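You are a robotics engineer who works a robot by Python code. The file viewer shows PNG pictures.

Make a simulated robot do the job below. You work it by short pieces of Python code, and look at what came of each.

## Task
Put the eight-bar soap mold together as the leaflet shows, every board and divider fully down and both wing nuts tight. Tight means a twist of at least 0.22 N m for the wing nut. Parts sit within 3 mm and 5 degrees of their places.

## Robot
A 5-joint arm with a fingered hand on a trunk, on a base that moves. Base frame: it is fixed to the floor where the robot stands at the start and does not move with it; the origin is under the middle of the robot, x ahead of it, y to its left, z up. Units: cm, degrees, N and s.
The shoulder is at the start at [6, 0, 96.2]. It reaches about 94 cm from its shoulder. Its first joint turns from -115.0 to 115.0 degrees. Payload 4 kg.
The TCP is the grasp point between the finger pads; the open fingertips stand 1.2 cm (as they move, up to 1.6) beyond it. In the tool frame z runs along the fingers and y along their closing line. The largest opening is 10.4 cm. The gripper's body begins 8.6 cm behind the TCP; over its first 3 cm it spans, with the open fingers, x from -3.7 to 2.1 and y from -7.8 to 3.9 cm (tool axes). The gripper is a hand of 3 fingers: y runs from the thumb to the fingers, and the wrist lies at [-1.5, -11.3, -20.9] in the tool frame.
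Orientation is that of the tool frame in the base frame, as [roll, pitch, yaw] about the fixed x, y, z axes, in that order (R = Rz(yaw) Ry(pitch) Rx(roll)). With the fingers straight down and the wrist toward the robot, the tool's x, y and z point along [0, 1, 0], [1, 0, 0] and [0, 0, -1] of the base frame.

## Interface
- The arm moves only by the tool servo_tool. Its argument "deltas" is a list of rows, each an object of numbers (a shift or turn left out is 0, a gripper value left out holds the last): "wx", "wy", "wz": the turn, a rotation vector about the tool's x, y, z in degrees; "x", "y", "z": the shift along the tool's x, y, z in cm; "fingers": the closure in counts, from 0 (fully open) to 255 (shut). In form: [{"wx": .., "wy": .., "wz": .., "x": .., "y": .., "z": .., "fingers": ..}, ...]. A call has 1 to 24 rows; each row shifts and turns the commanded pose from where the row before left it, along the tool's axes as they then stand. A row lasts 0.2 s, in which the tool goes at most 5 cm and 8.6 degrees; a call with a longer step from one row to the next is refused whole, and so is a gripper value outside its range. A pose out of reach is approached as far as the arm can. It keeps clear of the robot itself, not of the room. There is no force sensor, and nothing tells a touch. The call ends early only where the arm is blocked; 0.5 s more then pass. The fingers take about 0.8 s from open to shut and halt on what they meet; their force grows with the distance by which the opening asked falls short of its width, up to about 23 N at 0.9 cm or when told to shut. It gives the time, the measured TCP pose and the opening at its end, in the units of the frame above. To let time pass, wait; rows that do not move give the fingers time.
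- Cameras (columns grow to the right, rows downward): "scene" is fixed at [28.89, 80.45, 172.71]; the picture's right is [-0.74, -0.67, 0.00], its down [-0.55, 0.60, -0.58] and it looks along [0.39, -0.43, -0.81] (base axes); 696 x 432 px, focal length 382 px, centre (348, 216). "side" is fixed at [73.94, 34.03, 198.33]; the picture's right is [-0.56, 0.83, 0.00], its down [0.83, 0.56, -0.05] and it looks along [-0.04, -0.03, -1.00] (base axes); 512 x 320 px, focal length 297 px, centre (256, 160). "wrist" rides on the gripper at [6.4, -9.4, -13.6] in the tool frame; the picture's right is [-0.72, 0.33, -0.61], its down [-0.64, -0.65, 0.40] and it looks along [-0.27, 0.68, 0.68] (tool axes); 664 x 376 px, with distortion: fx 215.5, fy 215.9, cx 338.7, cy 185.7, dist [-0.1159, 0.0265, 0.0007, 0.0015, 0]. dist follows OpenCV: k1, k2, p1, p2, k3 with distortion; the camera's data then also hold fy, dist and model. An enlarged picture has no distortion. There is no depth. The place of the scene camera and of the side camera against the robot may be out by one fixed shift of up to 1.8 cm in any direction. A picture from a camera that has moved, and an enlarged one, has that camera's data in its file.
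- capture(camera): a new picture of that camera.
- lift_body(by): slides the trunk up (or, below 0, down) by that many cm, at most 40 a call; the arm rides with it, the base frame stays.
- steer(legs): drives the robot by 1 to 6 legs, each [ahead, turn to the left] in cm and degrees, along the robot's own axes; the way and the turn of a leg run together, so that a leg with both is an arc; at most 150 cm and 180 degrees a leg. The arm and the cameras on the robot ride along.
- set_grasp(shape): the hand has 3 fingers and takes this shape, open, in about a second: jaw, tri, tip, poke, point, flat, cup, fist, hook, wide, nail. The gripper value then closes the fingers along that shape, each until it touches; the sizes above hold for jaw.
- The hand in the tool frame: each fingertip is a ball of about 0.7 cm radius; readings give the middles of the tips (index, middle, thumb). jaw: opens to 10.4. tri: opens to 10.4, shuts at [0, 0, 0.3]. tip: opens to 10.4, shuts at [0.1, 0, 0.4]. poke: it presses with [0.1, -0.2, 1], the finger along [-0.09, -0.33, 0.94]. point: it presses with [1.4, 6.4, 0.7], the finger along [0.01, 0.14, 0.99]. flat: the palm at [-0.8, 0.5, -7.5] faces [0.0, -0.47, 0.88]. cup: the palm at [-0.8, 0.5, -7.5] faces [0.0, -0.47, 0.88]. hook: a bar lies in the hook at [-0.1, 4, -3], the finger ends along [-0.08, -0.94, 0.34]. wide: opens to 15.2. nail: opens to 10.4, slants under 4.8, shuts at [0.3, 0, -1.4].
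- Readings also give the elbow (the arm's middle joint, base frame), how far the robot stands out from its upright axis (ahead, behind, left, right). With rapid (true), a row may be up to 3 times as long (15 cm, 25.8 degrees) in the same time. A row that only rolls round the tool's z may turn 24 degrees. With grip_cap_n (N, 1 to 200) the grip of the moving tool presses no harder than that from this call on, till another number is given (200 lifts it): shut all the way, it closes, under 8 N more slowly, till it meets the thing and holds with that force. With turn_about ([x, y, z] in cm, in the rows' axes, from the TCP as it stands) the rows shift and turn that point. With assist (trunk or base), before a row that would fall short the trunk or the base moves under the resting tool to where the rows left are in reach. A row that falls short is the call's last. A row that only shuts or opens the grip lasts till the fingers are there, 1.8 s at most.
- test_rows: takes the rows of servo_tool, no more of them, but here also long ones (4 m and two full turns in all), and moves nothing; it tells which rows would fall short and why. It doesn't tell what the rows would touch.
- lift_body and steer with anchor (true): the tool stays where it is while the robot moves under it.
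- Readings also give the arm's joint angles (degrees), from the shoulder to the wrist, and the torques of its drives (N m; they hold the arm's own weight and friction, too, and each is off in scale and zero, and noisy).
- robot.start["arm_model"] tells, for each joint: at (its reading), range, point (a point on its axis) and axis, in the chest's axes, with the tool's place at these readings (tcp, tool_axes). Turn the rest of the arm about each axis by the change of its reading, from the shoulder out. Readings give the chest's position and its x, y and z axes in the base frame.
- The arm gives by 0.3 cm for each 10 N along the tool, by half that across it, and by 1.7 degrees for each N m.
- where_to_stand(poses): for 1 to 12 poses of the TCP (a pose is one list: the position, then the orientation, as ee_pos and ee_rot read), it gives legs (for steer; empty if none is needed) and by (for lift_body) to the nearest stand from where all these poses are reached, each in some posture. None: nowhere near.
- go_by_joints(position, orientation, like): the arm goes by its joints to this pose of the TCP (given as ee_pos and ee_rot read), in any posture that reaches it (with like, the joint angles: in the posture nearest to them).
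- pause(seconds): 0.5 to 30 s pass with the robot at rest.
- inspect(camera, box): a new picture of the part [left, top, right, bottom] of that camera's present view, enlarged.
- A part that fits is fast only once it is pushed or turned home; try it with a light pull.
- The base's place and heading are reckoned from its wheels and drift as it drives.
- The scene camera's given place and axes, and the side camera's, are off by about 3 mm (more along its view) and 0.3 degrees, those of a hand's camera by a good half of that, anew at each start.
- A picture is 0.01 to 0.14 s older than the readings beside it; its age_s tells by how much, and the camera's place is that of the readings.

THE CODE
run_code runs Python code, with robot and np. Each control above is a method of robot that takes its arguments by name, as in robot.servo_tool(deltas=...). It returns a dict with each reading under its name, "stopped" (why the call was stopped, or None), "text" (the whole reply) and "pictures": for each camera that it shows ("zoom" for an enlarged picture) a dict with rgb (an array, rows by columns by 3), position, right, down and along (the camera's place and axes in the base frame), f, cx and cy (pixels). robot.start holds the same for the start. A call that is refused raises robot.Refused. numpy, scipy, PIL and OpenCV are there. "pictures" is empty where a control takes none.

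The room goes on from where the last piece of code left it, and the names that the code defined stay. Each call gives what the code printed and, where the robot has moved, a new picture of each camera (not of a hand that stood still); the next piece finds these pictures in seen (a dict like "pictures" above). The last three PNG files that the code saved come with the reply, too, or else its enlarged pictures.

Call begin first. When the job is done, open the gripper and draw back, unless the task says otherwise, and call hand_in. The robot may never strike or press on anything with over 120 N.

Request:
begin()

```text
The code runs in /workdir/runs/start0.
clock: 0.0
ee_pos: [46.75, 29.87, 101.94]
ee_rot: [179.9, 0.0, 124.4]
grip_width: 10.38
shape: jaw
fingertips: [[0.63, 5.77, 0.35], [-1.1, 5.87, 0.41], [0.05, -5.92, 0.14]]
joint angles: [-34.5, 0.7, 0.0, 107.0, 0.0, 35.3, 0.1]
joint torques: [-0.86, -11.27, 0.06, -11.36, -0.01, -0.66, 0.08]
elbow: [9.31, 2.6, 130.2]
trunk travel left (down, up): [-47.5, 51.5]
robot x, y, heading: [0.07, -0.3, 0.1]
stands out: [54.1, 28.6, 34.7, 32.6]
chest position: [0.04, -0.03, 96.16]
chest axes: [[1.0, 0.0, 0.0], [0.0, 1.0, -0.0001], [0.0, 0.0001, 1.0]]
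at 0 s; pictures: scene, wrist, side
```

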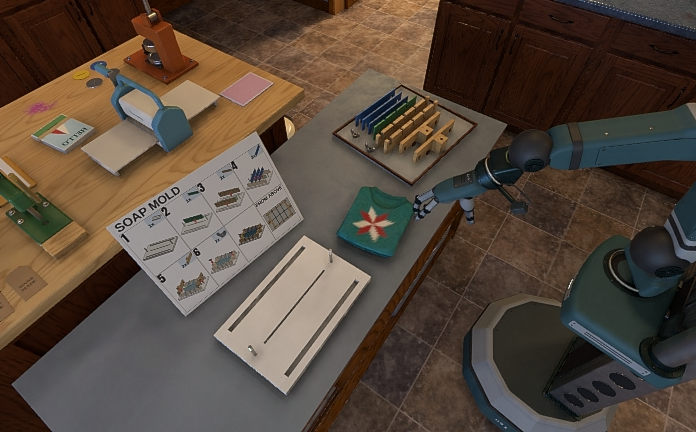

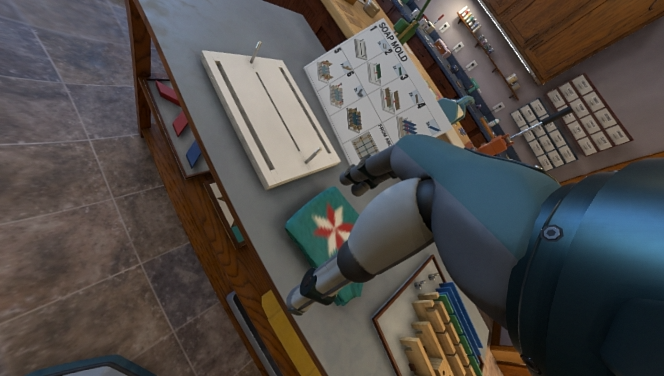

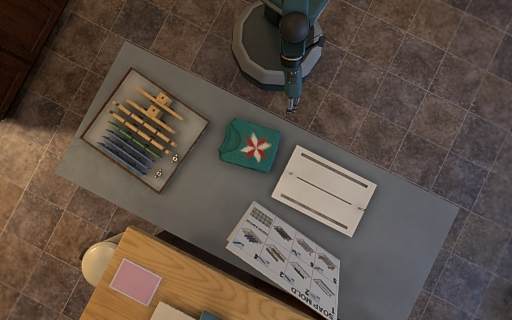

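```python
import json
print(robot.start.keys())
print(robot.start['arm_model'])
r=robot.inspect(camera='scene',box=[100,125,310,320])
from PIL import Image
def save(p,name):
    Image.fromarray(p['rgb']).save(name)
print(r['text'])
save(r['pictures']['zoom'],'a.png')
r=robot.inspect(camera='scene',box=[325,75,485,190]);save(r['pictures']['zoom'],'b.png')
r=robot.inspect(camera='scene',box=[200,225,390,400]);save(r['pictures']['zoom'],'c.png')
```

```text
dict_keys(['stopped', 'text', 'clock', 'ee_pos', 'ee_rot', 'grip_width', 'shape', 'fingertips', 'joint angles', 'joint torques', 'elbow', 'trunk travel left (down, up)', 'robot x, y, heading', 'stands out', 'chest position', 'chest axes', 'pictures', 'arm_model'])
{'at': [-34.47, 0.68, 0.0, 107.02, 0.0, 35.29, 0.08], 'range': [[-112.0, 112.0], [-18.0, 155.0], [0.0, 0.0], [2.0, 147.0], [0.0, 0.0], [-115.0, 115.0], [-172.0, 172.0]], 'point': [[6.0, -0.01, -9.99], [6.0, -0.01, 0.01], [6.1, 0.05, 10.19], [9.41, 2.33, 33.9], [19.26, 9.09, 34.01], [38.2, 22.09, 26.68], [41.67, 24.48, 21.09]], 'axis': [[0.0, 0.0001, -1.0], [-0.566, 0.8244, 0.0001], [0.0, 0.0, 0.0], [-0.566, 0.8244, 0.0001], [0.0, 0.0, 0.0], [-0.566, 0.8244, 0.0001], [0.4962, 0.3408, -0.7986]], 'slides': [False, False, False, False, False, False, False], 'tcp': [46.7, 29.77, 5.76], 'tool_axes': [[-0.5651, 0.825, 0.001], [0.825, 0.5651, 0.0001], [-0.0004, 0.0009, -1.0]]}
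2.22 times; it has an f, cx and cy of its own
at 0 s; pictures: a.png, b.png, c.png
```

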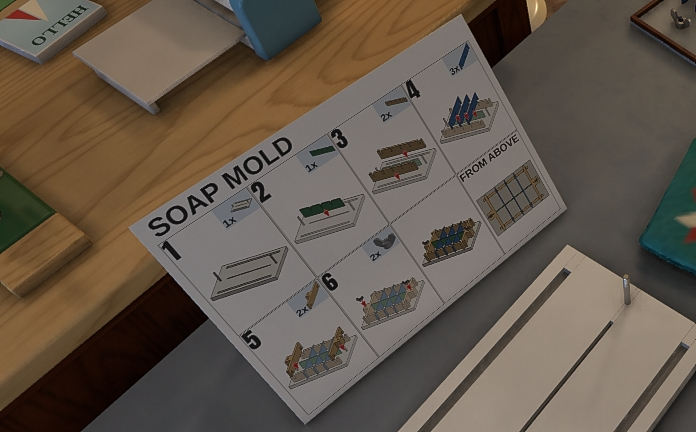

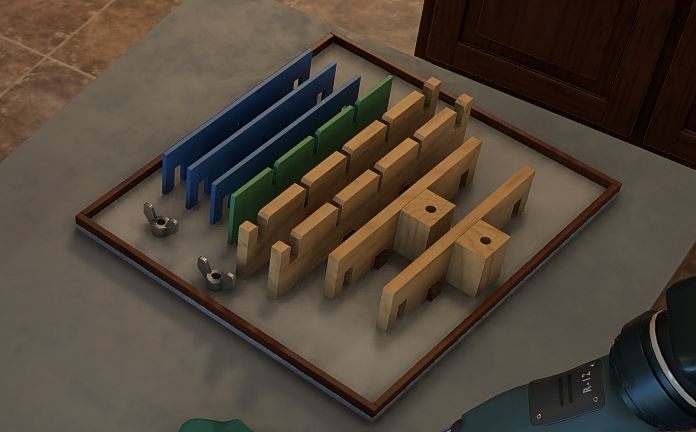

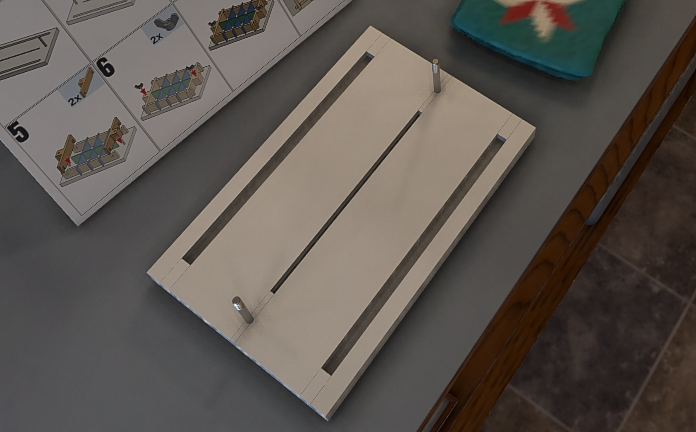

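```python
def zoom(cam,box,name=None):
    r=robot.inspect(camera=cam,box=list(box))
    p=r['pictures']['zoom']
    if name: save(p,name)
    return p
zoom('scene',[130,190,225,265],'a.png')
zoom('scene',[200,140,295,215],'b.png')
zoom('scene',[150,235,245,310],'c.png')
```

```text
at 0 s; pictures: a.png, b.png, c.png
```

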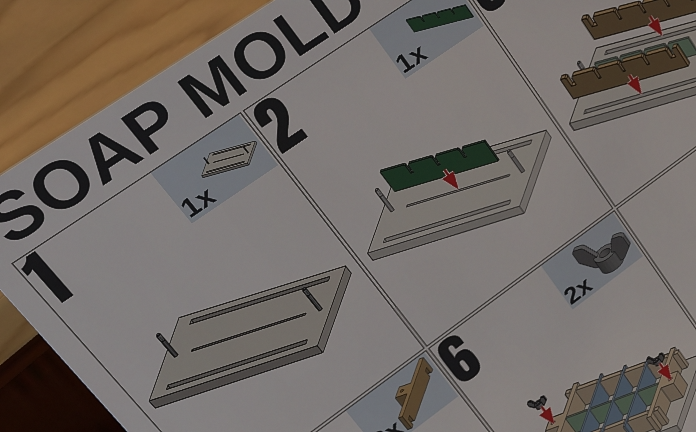

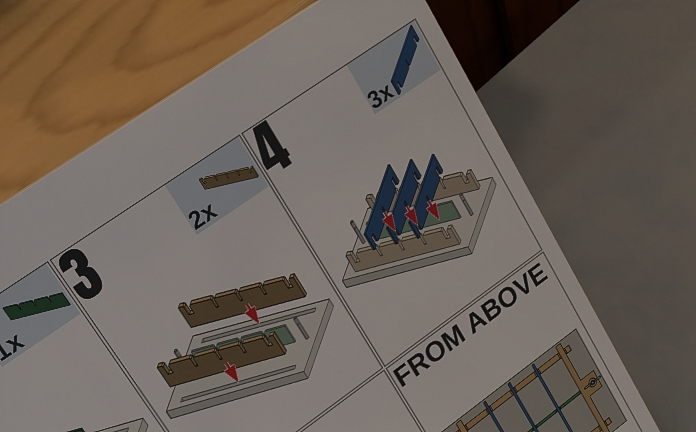

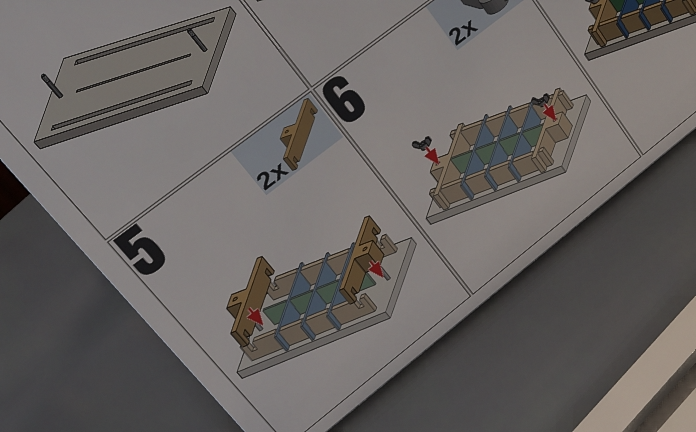

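```python
zoom('scene',[225,185,310,255],'a.png')
zoom('side',[75,60,215,200],'b.png')
zoom('side',[260,135,390,245],'c.png')
```

```text
at 0 s; pictures: a.png, b.png, c.png
```

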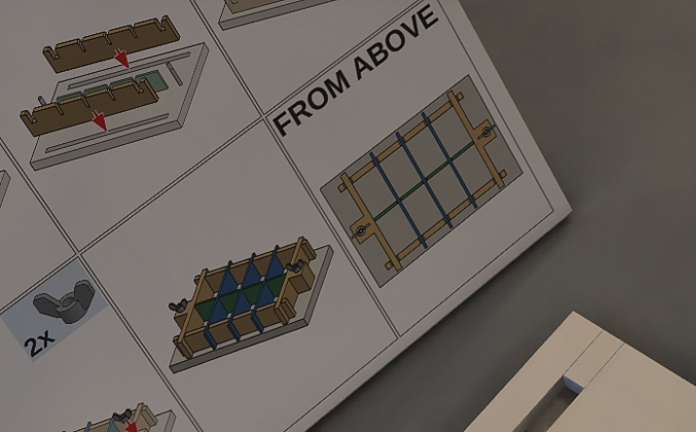

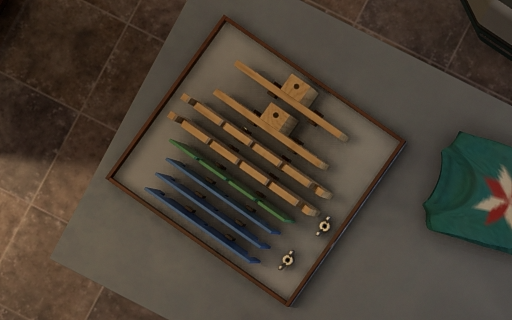

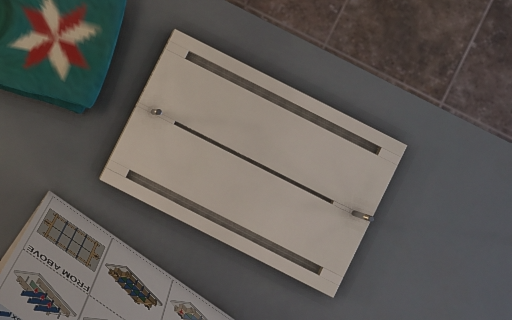

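```python
import cv2, time
from scipy.spatial.transform import Rotation as Rot
from scipy.optimize import least_squares
np.set_printoptions(precision=3,suppress=True,linewidth=150)
def camR(p): return np.array([p['right'],p['down'],p['along']],float)
def ray(p,uv):
    d=np.array([(uv[0]-p['cx'])/p['f'],(uv[1]-p['cy'])/p.get('fy',p['f']),1.0])
    d=camR(p).T@d
    return np.array(p['position'],float),d/np.linalg.norm(d)
def proj(p,X):
    X=np.atleast_2d(X)
    c=(X-np.array(p['position']))@camR(p).T
    return np.stack([p['cx']+p['f']*c[:,0]/c[:,2],p['cy']+p.get('fy',p['f'])*c[:,1]/c[:,2]],1)
def onz(p,uv,z):
    o,d=ray(p,uv); return o+d*(z-o[2])/d[2]
def tri(*pairs):
    A=np.zeros((3,3));b=np.zeros(3);rs=[ray(p,uv) for p,uv in pairs]
    for o,d in rs:
        M=np.eye(3)-np.outer(d,d);A+=M;b+=M@o
    X=np.linalg.solve(A,b)
    return X,[float(np.linalg.norm(np.cross(X-o,d))) for o,d in rs]
S0=robot.start['pictures']
for k,p in S0.items(): print(k,{a:b for a,b in p.items() if a!='rgb'})
sc=zoom('scene',[200,225,390,400]); sd=zoom('side',[260,135,390,245])
print({a:b for a,b in sc.items() if a!='rgb'})
for a,b in [((371,26),(100,180)),((536,127),(174,29)),((327,419),(407,145)),((147,273),(334,297)),((436,62),(157,112)),((236,299),(372,217))]:
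    print(tri((sc,a),(sd,b)))
for a,b in [((12,384),(410,320)),((507,123),(126,41)),((370,68),(56,174))]:
    print(tri((S0['scene'],a),(S0['side'],b)))
```

```text
scene {'position': array([ 28.89,  80.45, 172.71]), 'right': array([-0.741, -0.671,  0.   ]), 'down': array([-0.546,  0.603, -0.582]), 'along': array([ 0.391, -0.431, -0.813]), 'f': 382.1, 'cx': 348.0, 'cy': 216.0, 'age_s': 0.044}
wrist {'position': array([ 35.45,  29.57, 115.54]), 'right': array([ 0.676, -0.408,  0.613]), 'down': array([-0.176, -0.898, -0.404]), 'along': array([ 0.715,  0.166, -0.679]), 'f': 215.5, 'cx': 338.7, 'cy': 185.7, 'fy': 215.9, 'dist': array([-0.116,  0.026,  0.001,  0.002,  0.   ]), 'model': 'radial', 'age_s': 0.037}
side {'position': array([ 73.94,  34.03, 198.33]), 'right': array([-0.559,  0.829,  0.   ]), 'down': array([ 0.828,  0.559, -0.046]), 'along': array([-0.038, -0.026, -0.999]), 'f': 297.0, 'cx': 256.0, 'cy': 160.0, 'age_s': 0.08}
{'position': array([ 28.89,  80.45, 172.71]), 'right': array([-0.741, -0.671,  0.   ]), 'down': array([-0.546,  0.603, -0.582]), 'along': array([ 0.391, -0.431, -0.813]), 'f': 943.3, 'cx': 478.8, 'cy': -22.2, 'age_s': 0.044}
(array([78.305, 44.424, 79.391]), [0.2182128951730519, 0.21821289517306675])
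(array([55.435, 41.378, 79.412]), [0.30862857120773757, 0.30862857120773063])
(array([50.71 , 76.729, 79.246]), [0.1840818012484304, 0.18408180124843776])
(array([73.656, 79.627, 79.659]), [0.2517117292959898, 0.25171172929598945])
(array([66.637, 45.193, 85.373]), [0.27777626543500333, 0.27777626543501643])
(array([62.466, 75.629, 86.309]), [0.3371070890585082, 0.3371070890584972])
(array([ 87.161, 109.774,  92.516]), [2.530741986605833, 2.530741986605835])
(array([ 58.931, -40.653,  78.258]), [0.4242814443679368, 0.4242814443679366])
(array([119.322, -33.147,  77.82 ]), [0.053744276207179024, 0.05374427620716055])
at 0 s; pictures: 011_zoom.png, 012_zoom.png
```

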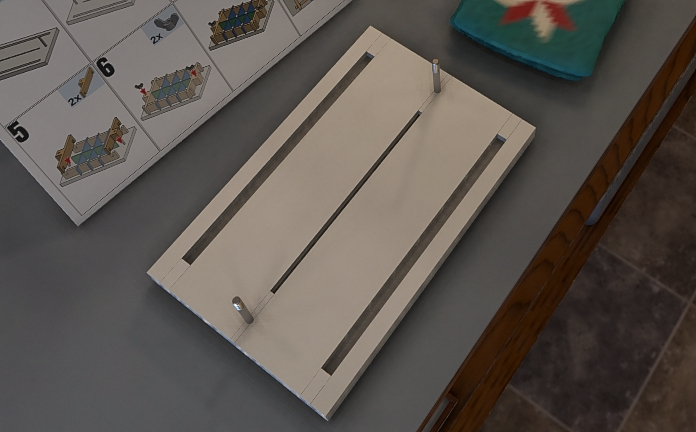

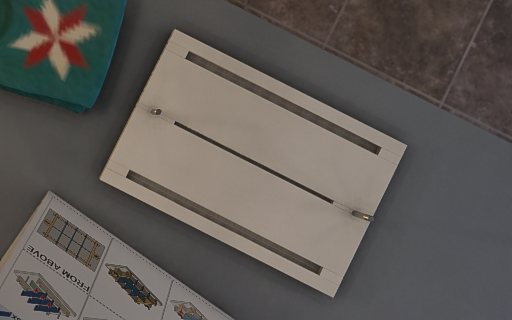

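```python
print(onz(S0['side'],(458,207),77.7),onz(S0['scene'],(12,384),77.7))
print('leaflet',[tri((S0['scene'],a),(S0['side'],b)) for a,b in [((303,220),(254,201)),((257,131),(226,246))]], onz(S0['scene'],(182,316),77.7),onz(S0['side'],(340,259),77.7))
t1=zoom('scene',[340,100,456,172],'a.png')
t2=zoom('scene',[355,80,471,152],'b.png')
t3=zoom('side',[95,120,180,173],'c.png')
```

```text
[ 39.463 109.13   77.7  ] [100.223 118.116  77.7  ]
leaflet [(array([83.802, 39.798, 77.072]), [0.34583948202046855, 0.3458394820204662]), (array([ 98.335,  39.176, 103.522]), [0.33910523774546614, 0.339105237745454])] [84.989 82.208 77.7  ] [83.404 80.991 77.7  ]
at 0 s; pictures: a.png, b.png, c.png
```

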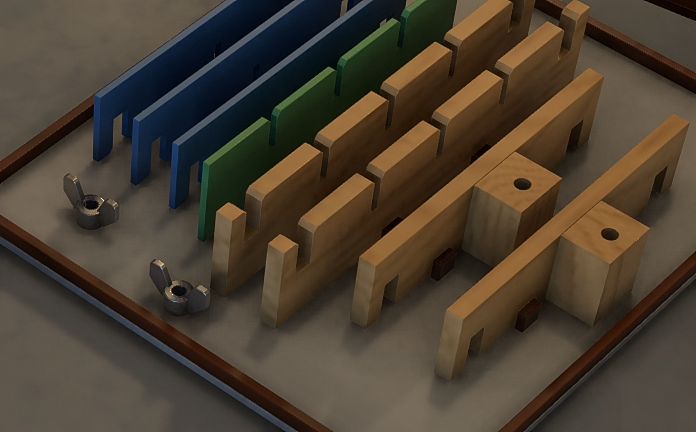

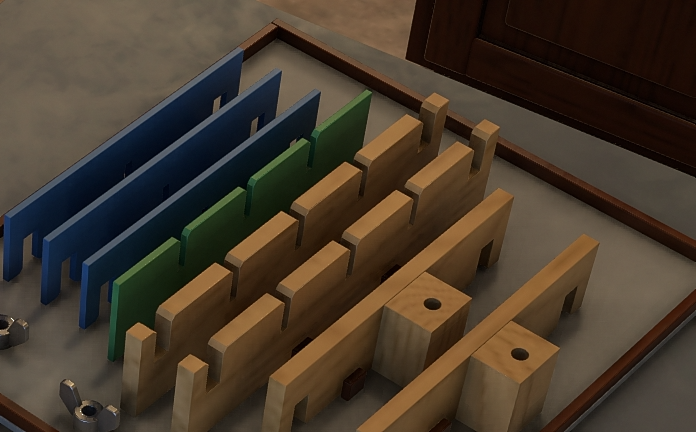

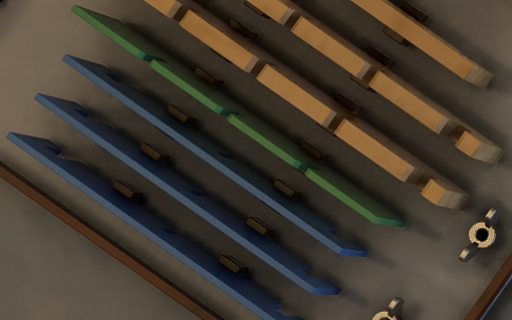

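```python
zoom('scene',[400,120,696,432],'a.png')
zoom('side',[210,0,350,125],'b.png')
zoom('scene',[400,140,540,235],'c.png')
```

```text
at 0 s; pictures: a.png, b.png, c.png
```

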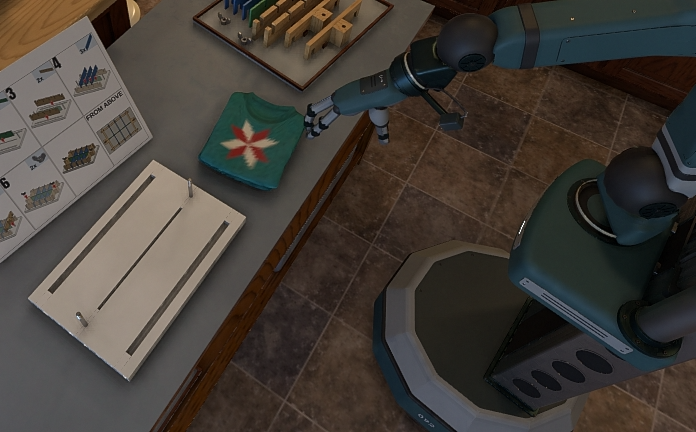

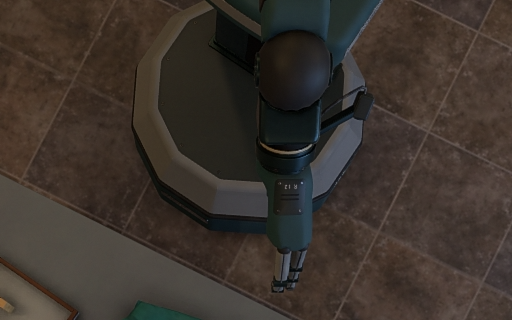

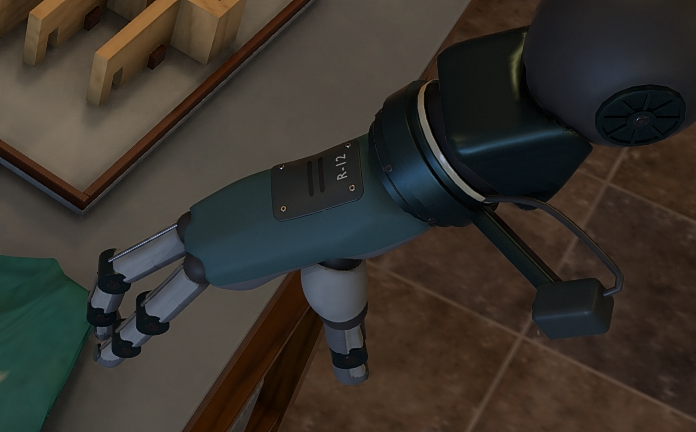

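```python
AM=robot.start['arm_model']
ST=dict(robot.start)
def upd(r):
    global ST
    if 'ee_pos' in r: ST=dict(r)
    if r.get('stopped'): print('STOPPED:',r['stopped'])
    return r
def Rof(rpy): return Rot.from_euler('xyz',rpy,degrees=True).as_matrix()
def rpyof(R): return Rot.from_matrix(R).as_euler('xyz',degrees=True)
def cur(): return np.array(ST['ee_pos'],float),Rof(ST['ee_rot'])
TA=np.array(AM['tool_axes']); A_T=TA@np.array(AM['axis'][6]); A_T/=np.linalg.norm(A_T)
W_T=TA@(np.array(AM['point'][5])-np.array(AM['tcp']))
print(A_T,W_T)
def shoulder():
    return np.array(ST['chest position'])+6*np.array(ST['chest axes'][0])
def dirv(deg,el=0): 
    a,e=np.radians([deg,el]); return np.array([np.cos(a)*np.cos(e),np.sin(a)*np.cos(e),np.sin(e)])
def Ryt(yaw,lean,tau):
    # tool y has azimuth yaw and elevation lean; tau: turn about the tool's y
    y=dirv(yaw,lean); x=dirv(yaw+90); z=np.cross(x,y)
    return np.stack([x,y,z],1)@Rot.from_euler('y',tau,degrees=True).as_matrix()
def ylt(R):
    y=R[:,1]; yaw=np.degrees(np.arctan2(y[1],y[0])); lean=np.degrees(np.arcsin(y[2]))
    M=Ryt(yaw,lean,0).T@R
    return np.array([yaw,lean,np.degrees(np.arctan2(M[0,2],M[0,0]))])
def cons(p,R,S=None):
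    S=shoulder() if S is None else S
    a=R@A_T; w=p+R@W_T-S; w2=w[:2]/np.linalg.norm(w[:2])
    return w2[0]*a[1]-w2[1]*a[0]
from scipy.optimize import brentq,fsolve
def solve_tau(p,yaw,lean,S=None):
    return brentq(lambda t:cons(p,Ryt(yaw,lean,t),S),-85,85)
def solve_yaw(p,lean,tau,y0=None,S=None):
    S=shoulder() if S is None else S
    if y0 is None: y0=np.degrees(np.arctan2(p[1]-S[1],p[0]-S[0]))
    return float(fsolve(lambda y:cons(p,Ryt(y[0],lean,tau),S),[y0])[0])
def rows_from(poses,p0=None,R0=None,fingers=None):
    if p0 is None: p0,R0=cur()
    rows=[]
    for i,(p,R) in enumerate(poses):
        d=R0.T@(p-p0); w=Rot.from_matrix(R0.T@R).as_rotvec(degrees=True)
        row=dict(x=float(d[0]),y=float(d[1]),z=float(d[2]),wx=float(w[0]),wy=float(w[1]),wz=float(w[2]))
        if fingers is not None: row['fingers']=fingers
        rows.append(row); p0,R0=p,R
    return rows
def state():
    p,R=cur(); print('t',ST['clock'],'p',p,'ylt',ylt(R),'grip',ST['grip_width'],'q',ST['joint angles'],'base',ST['robot x, y, heading'],'chestz',ST['chest position'][2])
print(cons(*cur())); state()
p0,R0=cur()
poses=[]
for k in range(1,5):
    p=p0+np.array([3,-3,1])*k; poses.append((p,Ryt(solve_yaw(p,0,0),0,0)))
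rows=rows_from(poses)
print(robot.test_rows(deltas=rows)['text'])
r=upd(robot.servo_tool(deltas=rows)); print(r['text']); print(poses[-1][0],ylt(poses[-1][1])); state(); print(r['pictures'].keys())
```

```text
[-0.     0.602  0.799] [ -1.512 -11.35  -20.924]
-0.0024998989638070346
t 0.0 p [ 46.75  29.87 101.94] ylt [34.4  0.1  0. ] grip 10.38 q [-34.5, 0.7, 0.0, 107.0, 0.0, 35.3, 0.1] base [0.07, -0.3, 0.1] chestz 96.16
every row is in reach
fingertips at the last pose, as now bent (base frame): [[64.1, 20.1, 105.6], [64.7, 18.5, 105.5], [53.1, 16.0, 105.7]]
clock: 1.4
ee_pos: [58.61, 18.1, 105.65]
ee_rot: [-179.8, -0.1, 107.3]
grip_width: 10.38
shape: jaw
fingertips: [[0.63, 5.77, 0.35], [-1.1, 5.87, 0.41], [0.05, -5.92, 0.14]]
joint angles: [-17.4, 8.5, 0.0, 91.7, 0.0, 43.0, 0.1]
joint torques: [-0.3, -14.35, 0.24, -11.15, -0.01, -0.75, 0.03]
elbow: [14.36, 2.57, 129.32]
joints allow a turn about the tool's z of: [0.0, 0.0]
trunk travel left (down, up): [-47.5, 51.5]
robot x, y, heading: [0.07, -0.3, 0.1]
stands out: [66.4, 28.6, 32.6, 32.6]
chest position: [0.04, -0.03, 96.16]
chest axes: [[1.0, 0.0, -0.0001], [0.0, 1.0, -0.0001], [0.0001, 0.0001, 1.0]]
[ 58.75  17.87 105.94] [17.204  0.     0.   ]
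t 1.4 p [ 58.61  18.1  105.65] ylt [17.3 -0.2  0.1] grip 10.38 q [-17.4, 8.5, 0.0, 91.7, 0.0, 43.0, 0.1] base [0.07, -0.3, 0.1] chestz 96.16
dict_keys([])
at 1 s; pictures: scene, wrist, side
```

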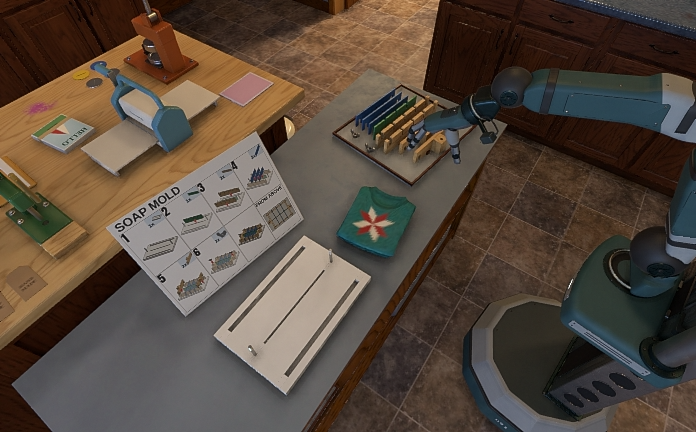

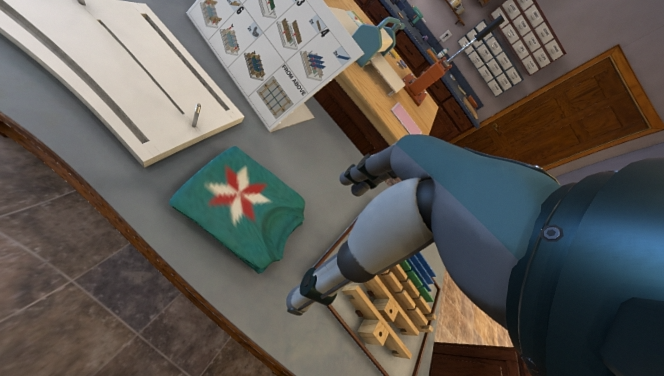

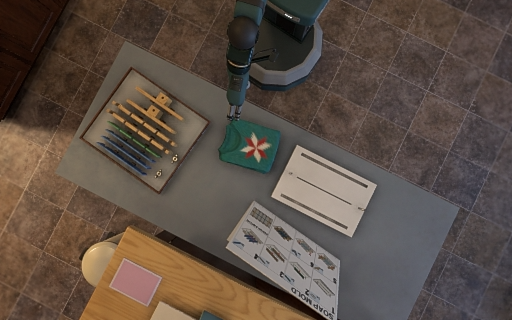

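```python
r=upd(robot.pause(seconds=0.5)); state()
r=robot.capture(camera='wrist'); print(r.keys(), r['pictures']['wrist']['position'], r['text'])
r=upd(robot.servo_tool(deltas=[{}])); state()
tgt=poses[-1]
for i in range(3):
    r=upd(robot.servo_tool(deltas=rows_from([tgt]))); state()
    r=upd(robot.pause(seconds=0.5)); state()
for i in range(4):
    r=upd(robot.servo_tool(deltas=[dict(x=0.05)])); state()
for i in range(4):
    r=upd(robot.servo_tool(deltas=[dict(y=0.05)])); state()
for i in range(4):
    r=upd(robot.servo_tool(deltas=[dict(y=-0.05)])); state()
```

```text
t 2.0 p [ 58.61  18.05 105.65] ylt [17.3 -0.2  0. ] grip 10.38 q [-17.3, 8.4, 0.0, 91.8, 0.0, 42.9, 0.0] base [0.07, -0.3, 0.1] chestz 96.16
dict_keys(['stopped', 'text', 'taken', 'pictures']) [ 47.75  21.22 119.06] taken
t 2.2 p [ 58.61  18.05 105.65] ylt [17.3 -0.2  0. ] grip 10.38 q [-17.3, 8.4, 0.0, 91.8, 0.0, 42.9, 0.0] base [0.07, -0.3, 0.1] chestz 96.16
t 2.9 p [ 58.55  17.75 106.02] ylt [17.3 -0.2 -0.1] grip 10.38 q [-17.1, 8.4, 0.0, 91.3, 0.0, 43.5, -0.2] base [0.07, -0.3, 0.1] chestz 96.16
t 3.4 p [ 58.56  17.73 106.03] ylt [17.2 -0.1 -0.1] grip 10.38 q [-17.1, 8.4, 0.0, 91.3, 0.0, 43.4, -0.2] base [0.07, -0.3, 0.1] chestz 96.16
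t 3.8 p [ 58.93  18.   106.06] ylt [17.2  0.2  0. ] grip 10.38 q [-17.2, 8.7, 0.0, 91.1, 0.0, 42.9, 0.0] base [0.07, -0.3, 0.1] chestz 96.16
t 4.3 p [ 58.9   17.99 106.06] ylt [17.2  0.2  0. ] grip 10.38 q [-17.2, 8.6, 0.0, 91.2, 0.0, 42.9, 0.0] base [0.07, -0.3, 0.1] chestz 96.16
t 4.8 p [ 58.71  17.89 105.85] ylt [17.2  0.4  0. ] grip 10.38 q [-17.2, 8.3, 0.0, 91.7, 0.0, 42.6, 0.0] base [0.07, -0.3, 0.1] chestz 96.16
t 5.3 p [ 58.72  17.89 105.83] ylt [17.3  0.3  0. ] grip 10.38 q [-17.2, 8.3, 0.0, 91.7, 0.0, 42.6, 0.0] base [0.07, -0.3, 0.1] chestz 96.16
t 5.6 p [ 58.72  17.89 105.83] ylt [17.3  0.3  0. ] grip 10.38 q [-17.2, 8.3, 0.0, 91.7, 0.0, 42.6, 0.0] base [0.07, -0.3, 0.1] chestz 96.16
t 5.9 p [ 58.72  17.89 105.82] ylt [17.3  0.3  0. ] grip 10.38 q [-17.2, 8.3, 0.0, 91.7, 0.0, 42.6, 0.0] base [0.07, -0.3, 0.1] chestz 96.16
t 6.3 p [ 58.79  17.79 105.89] ylt [17.2  0.3  0. ] grip 10.38 q [-17.1, 8.4, 0.0, 91.5, 0.0, 42.8, -0.1] base [0.07, -0.3, 0.1] chestz 96.16
t 6.7 p [ 58.79  17.8  105.89] ylt [17.2  0.3  0. ] grip 10.38 q [-17.1, 8.4, 0.0, 91.5, 0.0, 42.8, -0.1] base [0.07, -0.3, 0.1] chestz 96.16
t 7.3 p [ 58.72  17.84 106.04] ylt [17.3  0.3  0. ] grip 10.38 q [-17.1, 8.4, 0.0, 91.3, 0.0, 42.9, 0.0] base [0.07, -0.3, 0.1] chestz 96.16
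t 7.7 p [ 59.01  18.09 105.97] ylt [17.3  0.3  0. ] grip 10.38 q [-17.2, 8.6, 0.0, 91.1, 0.0, 43.0, 0.0] base [0.07, -0.3, 0.1] chestz 96.16
t 8.4 p [ 59.04  17.83 106.  ] ylt [17.3  0.3  0. ] grip 10.38 q [-17.1, 8.7, 0.0, 91.0, 0.0, 42.9, -0.1] base [0.07, -0.3, 0.1] chestz 96.16
t 8.7 p [ 59.04  17.86 105.98] ylt [17.3  0.3  0. ] grip 10.38 q [-17.1, 8.7, 0.0, 91.1, 0.0, 42.9, 0.0] base [0.07, -0.3, 0.1] chestz 96.16
t 9.0 p [ 59.04  17.85 105.98] ylt [17.3  0.3  0. ] grip 10.38 q [-17.1, 8.7, 0.0, 91.1, 0.0, 42.9, 0.0] base [0.07, -0.3, 0.1] chestz 96.16
t 9.3 p [ 59.04  17.85 105.98] ylt [17.3  0.3  0. ] grip 10.38 q [-17.1, 8.7, 0.0, 91.1, 0.0, 42.9, 0.0] base [0.07, -0.3, 0.1] chestz 96.16
t 9.7 p [ 58.88  17.88 106.06] ylt [17.201  0.4   -0.1  ] grip 10.38 q [-17.1, 8.5, 0.0, 91.3, 0.0, 42.8, -0.1] base [0.07, -0.3, 0.1] chestz 96.16
t 10.0 p [ 58.89  17.88 106.06] ylt [17.101  0.4   -0.1  ] grip 10.38 q [-17.1, 8.5, 0.0, 91.3, 0.0, 42.9, -0.1] base [0.07, -0.3, 0.1] chestz 96.16
at 10 s; pictures: scene, wrist, side
```

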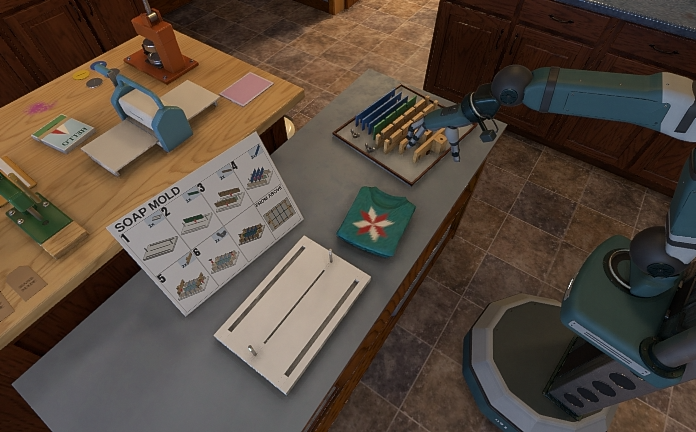

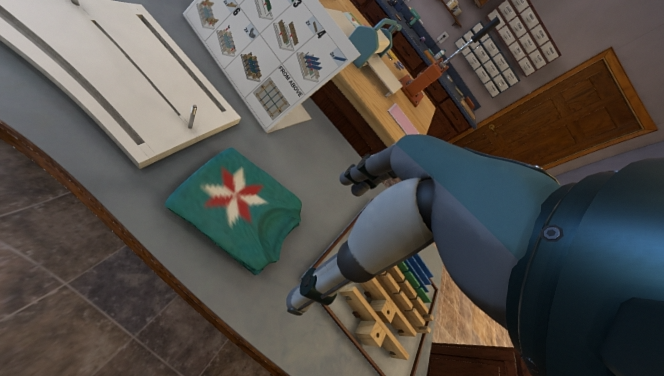

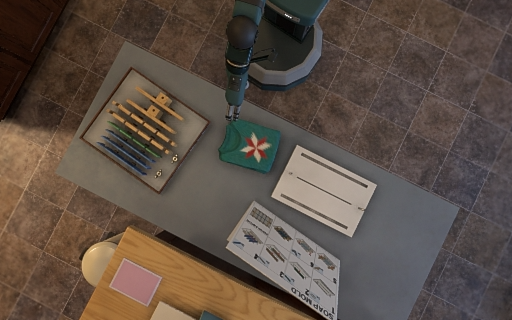

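```python
def gray(p): return cv2.cvtColor(p['rgb'],cv2.COLOR_RGB2GRAY).astype(np.float32)
def shift(a,b):
    M=np.eye(2,3,dtype=np.float32)
    cc,M=cv2.findTransformECC(cv2.GaussianBlur(gray(a),(0,0),2),cv2.GaussianBlur(gray(b),(0,0),2),M,cv2.MOTION_TRANSLATION,(3,200,1e-6),None,1)
    return M[:,2]
box=[185,150,295,212]
ref=zoom('wrist',box,'a.png'); print({a:b for a,b in ref.items() if a!='rgb'})
print(shift(ref,zoom('wrist',box)))
for d in [dict(x=0.05)]*4+[dict(x=-0.05)]*4+[dict(y=0.05)]*4+[dict(y=-0.05)]*4+[dict(z=0.05)]*3+[dict(z=-0.05)]*3:
    r=upd(robot.servo_tool(deltas=[d,{}])); z=zoom('wrist',box); print(d,shift(ref,z),ST['ee_pos'])
save(z,'b.png')
```

```text
{'position': array([ 47.9 ,  21.04, 119.44]), 'right': array([ 0.521, -0.591,  0.616]), 'down': array([-0.432, -0.805, -0.407]), 'along': array([ 0.736, -0.054, -0.675]), 'f': 1188.7, 'cx': 906.6, 'cy': 216.7, 'age_s': 0.038}
[-0.005  0.003]
{'x': 0.05} [ 0.144 -0.116] [58.89, 17.88, 106.05]
{'x': 0.05} [4.319 1.846] [58.81, 17.94, 105.9]
{'x': 0.05} [4.497 1.878] [58.81, 17.95, 105.9]
{'x': 0.05} [8.306 3.512] [58.72, 18.0, 105.98]
{'x': -0.05} [3.852 1.767] [58.9, 17.91, 105.95]
{'x': -0.05} [ 4.431 -0.119] [58.79, 17.93, 106.0]
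{'x': -0.05} [ 0.701 -2.803] [58.72, 17.82, 106.09]
{'x': -0.05} [ 0.523 -2.897] [58.72, 17.82, 106.09]
{'y': 0.05} [-2.462 -0.925] [58.93, 17.83, 105.95]
{'y': 0.05} [-1.764 -0.45 ] [58.93, 17.85, 105.93]
{'y': 0.05} [-1.302  0.156] [58.93, 17.87, 105.92]
{'y': 0.05} [-0.616  0.586] [58.94, 17.9, 105.9]
{'y': -0.05} [0.013 1.065] [58.94, 17.92, 105.89]
{'y': -0.05} [-0.002  0.95 ] [58.94, 17.91, 105.89]
{'y': -0.05} [ 0.735 -1.112] [58.83, 17.91, 105.96]
{'y': -0.05} [ 0.936 -1.319] [58.84, 17.92, 105.95]
{'z': 0.05} [ 0.915 -1.386] [58.84, 17.92, 105.94]
{'z': 0.05} [ 0.885 -1.353] [58.84, 17.92, 105.95]
{'z': 0.05} [ 2.342 -4.54 ] [58.77, 17.7, 105.75]
{'z': -0.05} [ 2.882 -2.148] [59.0, 18.0, 105.67]
{'z': -0.05} [ 2.319 -0.395] [58.82, 17.97, 105.95]
{'z': -0.05} [2.494 1.072] [58.8, 17.95, 105.95]
at 22 s; pictures: scene, wrist, side, a.png, b.png
```

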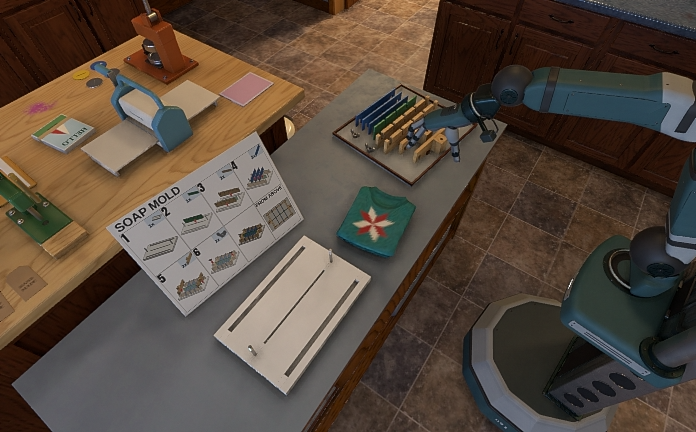

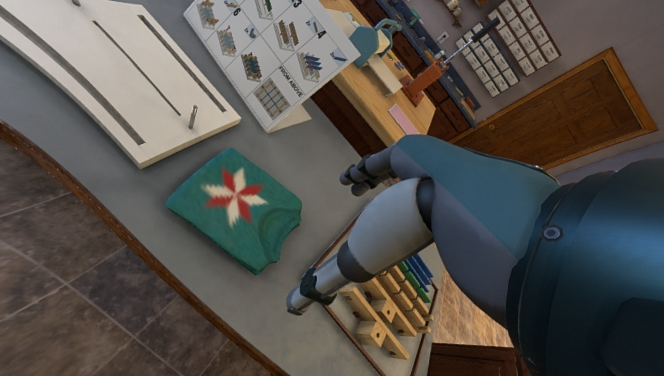

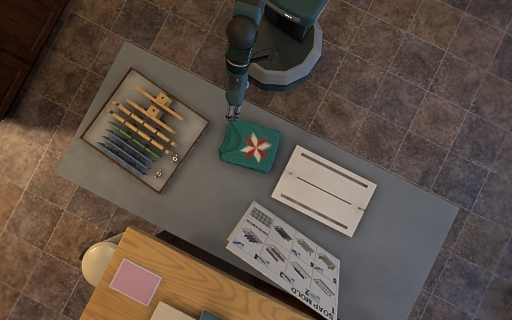

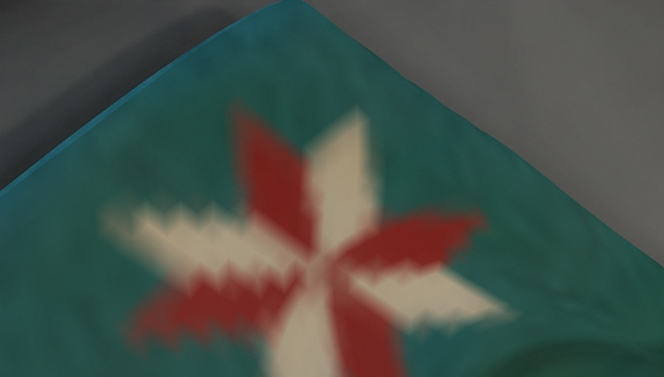

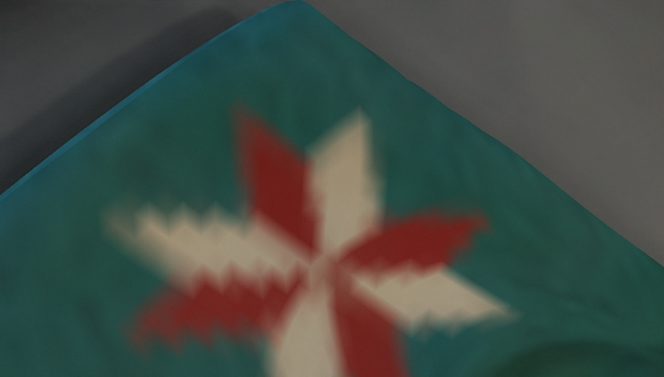

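```python
CMD=[None]
def sync():
    p,R=cur(); CMD[0]=(p,R)
sync()
def send(poses,fingers=None,**kw):
    # poses are followed from my own record of the commanded pose
    for i in range(0,len(poses),24):
        ch=poses[i:i+24]
        rows=rows_from(ch,*CMD[0],fingers=fingers)
        r=upd(robot.servo_tool(deltas=rows,**kw))
        CMD[0]=ch[-1]
        if r.get('stopped') or 'short' in r['text']:
            print(r['text']); sync(); return False
    return True
def path(p1,lean=None,yaw=None,tau=None,step=3.0,astep=5.0,start=None):
    # straight line; either yaw or tau is given, the other follows from the arm
    p0,R0=CMD[0] if start is None else start
    y0,l0,t0=ylt(R0); p1=np.array(p1,float)
    if lean is None: lean=l0
    if yaw is not None:
        y1=y0+(yaw-y0+180)%360-180; t1=solve_tau(p1,y1,lean)
    else:
        t1=t0 if tau is None else tau
        S=shoulder(); a0=np.degrees(np.arctan2(*(p0-S)[1::-1])); a1=np.degrees(np.arctan2(*(p1-S)[1::-1]))
        y1=solve_yaw(p1,lean,t1,y0+(a1-a0+180)%360-180)
    n=int(max(1,np.ceil(np.linalg.norm(p1-p0)/step),np.ceil(np.linalg.norm([y1-y0,lean-l0,t1-t0])/astep)))
    while True:
        out=[];y=y0;Rp=R0;ok=True
        for k in range(1,n+1):
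            f=k/n;p=p0+(p1-p0)*f;l=l0+(lean-l0)*f
            if yaw is not None and abs(y1-y0)<10:
                y=y0+(y1-y0)*f;t=solve_tau(p,y,l)
            else:
                t=t0+(t1-t0)*f;y=solve_yaw(p,l,t,y)
            R=Ryt(y,l,t);out.append((p,R))
            if np.degrees(Rot.from_matrix(Rp.T@R).magnitude())>8:ok=False
            Rp=R
        if ok: return out
        n+=1
def go(p1,settle=1,**kw):
    P=path(p1,**kw); ok=send(P+[P[-1]]*settle); return ok
go([66,-26,106],lean=0,tau=0); state(); print(CMD[0][0],ylt(CMD[0][1]))
```

```text
t 25.4 p [ 66.27 -26.2  105.89] ylt [-24.701  -0.3    -0.1  ] grip 10.38 q [24.8, 27.0, 0.0, 65.7, 0.0, 50.6, -0.1] base [0.07, -0.3, 0.1] chestz 96.16
[ 66. -26. 106.] [-24.741   0.      0.   ]
at 25 s; pictures: scene, wrist, side
```

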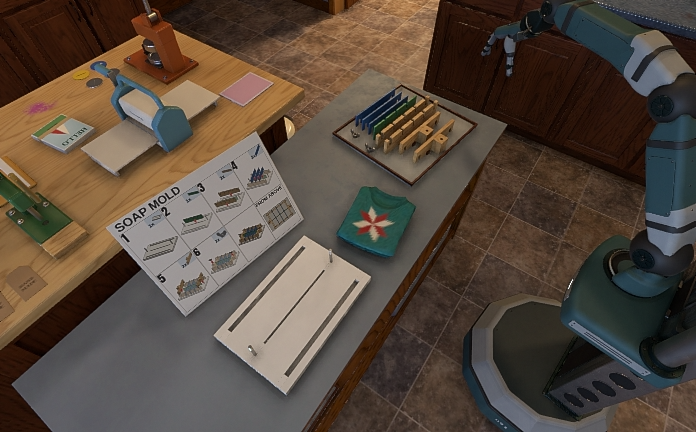

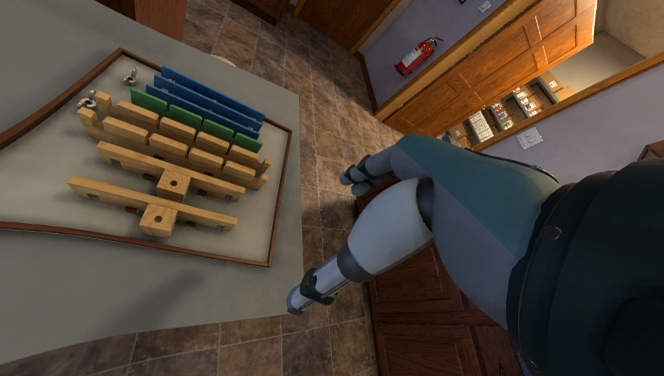

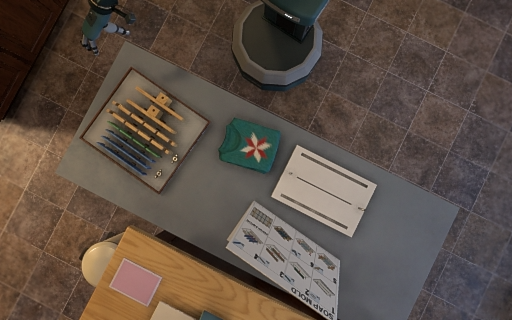

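```python
SZ={'scene':(696,432),'side':(512,320),'wrist':(664,376)}
def tiles(cam,box,zf):
    W,H=SZ[cam]; w,h=W/zf,H/zf
    l,t,r,b=box
    ov=0.8 if cam=='wrist' else 0.94
    nx=max(1,int(np.ceil((r-l-w)/(w*ov)))+1); ny=max(1,int(np.ceil((b-t-h)/(h*ov)))+1)
    xs=np.linspace(l,r-w,nx) if nx>1 else [(l+r-w)/2]
    ys=np.linspace(t,b-h,ny) if ny>1 else [(t+b-h)/2]
    out=[]
    for y in ys:
        for x in xs:
            x=min(max(x,0),W-w);y=min(max(y,0),H-h)
            out.append(zoom(cam,[float(x),float(y),float(x+w),float(y+h)]))
    return out
def mosaic(ts,f=None,maxs=4000):
    f=f or float(np.median([t['f'] for t in ts]))
    ex=np.array([[-t['cx']/t['f'],-t['cy']/t['f'],(t['rgb'].shape[1]-t['cx'])/t['f'],(t['rgb'].shape[0]-t['cy'])/t['f']] for t in ts])
    x0,y0=ex[:,:2].min(0);x1,y1=ex[:,2:].max(0)
    f=min(f,maxs/max(x1-x0,y1-y0))
    W,H=int((x1-x0)*f),int((y1-y0)*f); cx,cy=-x0*f,-y0*f
    acc=np.zeros((H,W,3),np.float32);wt=np.zeros((H,W),np.float32)
    for t in ts:
        s=f/t['f']; h,w=t['rgb'].shape[:2]
        # continuous coordinates: pixel i covers i..i+1
        M=np.array([[s,0,cx-s*t['cx']+0.5*s-0.5],[0,s,cy-s*t['cy']+0.5*s-0.5]])
        wy=np.minimum(np.arange(h),np.arange(h)[::-1]);wx=np.minimum(np.arange(w),np.arange(w)[::-1])
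        ww=np.clip(np.minimum.outer(wy,wx)-1.5,0,25).astype(np.float32)
        a=cv2.warpAffine(t['rgb'].astype(np.float32),M,(W,H),flags=cv2.INTER_CUBIC,borderMode=cv2.BORDER_REPLICATE);b=cv2.warpAffine(ww,M,(W,H))
        acc+=a*b[...,None];wt+=b
    p={k:ts[0][k] for k in ('position','right','down','along')}
    p.update(rgb=np.clip(acc/np.maximum(wt,1e-6)[...,None],0,255).astype(np.uint8),f=f,cx=cx,cy=cy,valid=wt>0.5)
    return p
def shot(cam,box,zf=6):
    p=mosaic(tiles(cam,box,zf)); p['cam']=cam; p['ee']=cur(); p['cmd']=CMD[0]; p['q']=list(ST['joint angles']); return p
def show(p,name,box=None,width=1200,gain=1.0,img=None):
    im=p['rgb'] if img is None else img
    if box is not None:
        box=[int(v) for v in box]; im=im[max(0,box[1]):box[3],max(0,box[0]):box[2]]
    s=min(width/im.shape[1],width/im.shape[0]) if width else 1
    im=cv2.resize(im,None,fx=s,fy=s,interpolation=cv2.INTER_AREA if s<1 else cv2.INTER_CUBIC)
    if gain!=1: im=(255*(im/255.)**(1/gain)).astype(np.uint8)
    Image.fromarray(im).save(name); return s
t=time.time()
Tw1=shot('wrist',[55,40,300,270],4); print(time.time()-t,Tw1['rgb'].shape,Tw1['f'])
Tsc=shot('scene',[325,75,485,190]); Tsd=shot('side',[75,60,215,200]); print(time.time()-t)
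print(show(Tw1,'a.png',gain=1.3),show(Tsc,'b.png',width=0,gain=1.3),show(Tsd,'c.png',width=0,gain=1.3))
print(Tsc['rgb'].shape,Tsd['rgb'].shape)
```

```text
5.889178991317749 (878, 952, 3) 704.6500000000001
13.89627194404602
1.2605042016806722 1 1
(690, 960, 3) (840, 841, 3)
at 25 s; pictures: a.png, b.png, c.png
```

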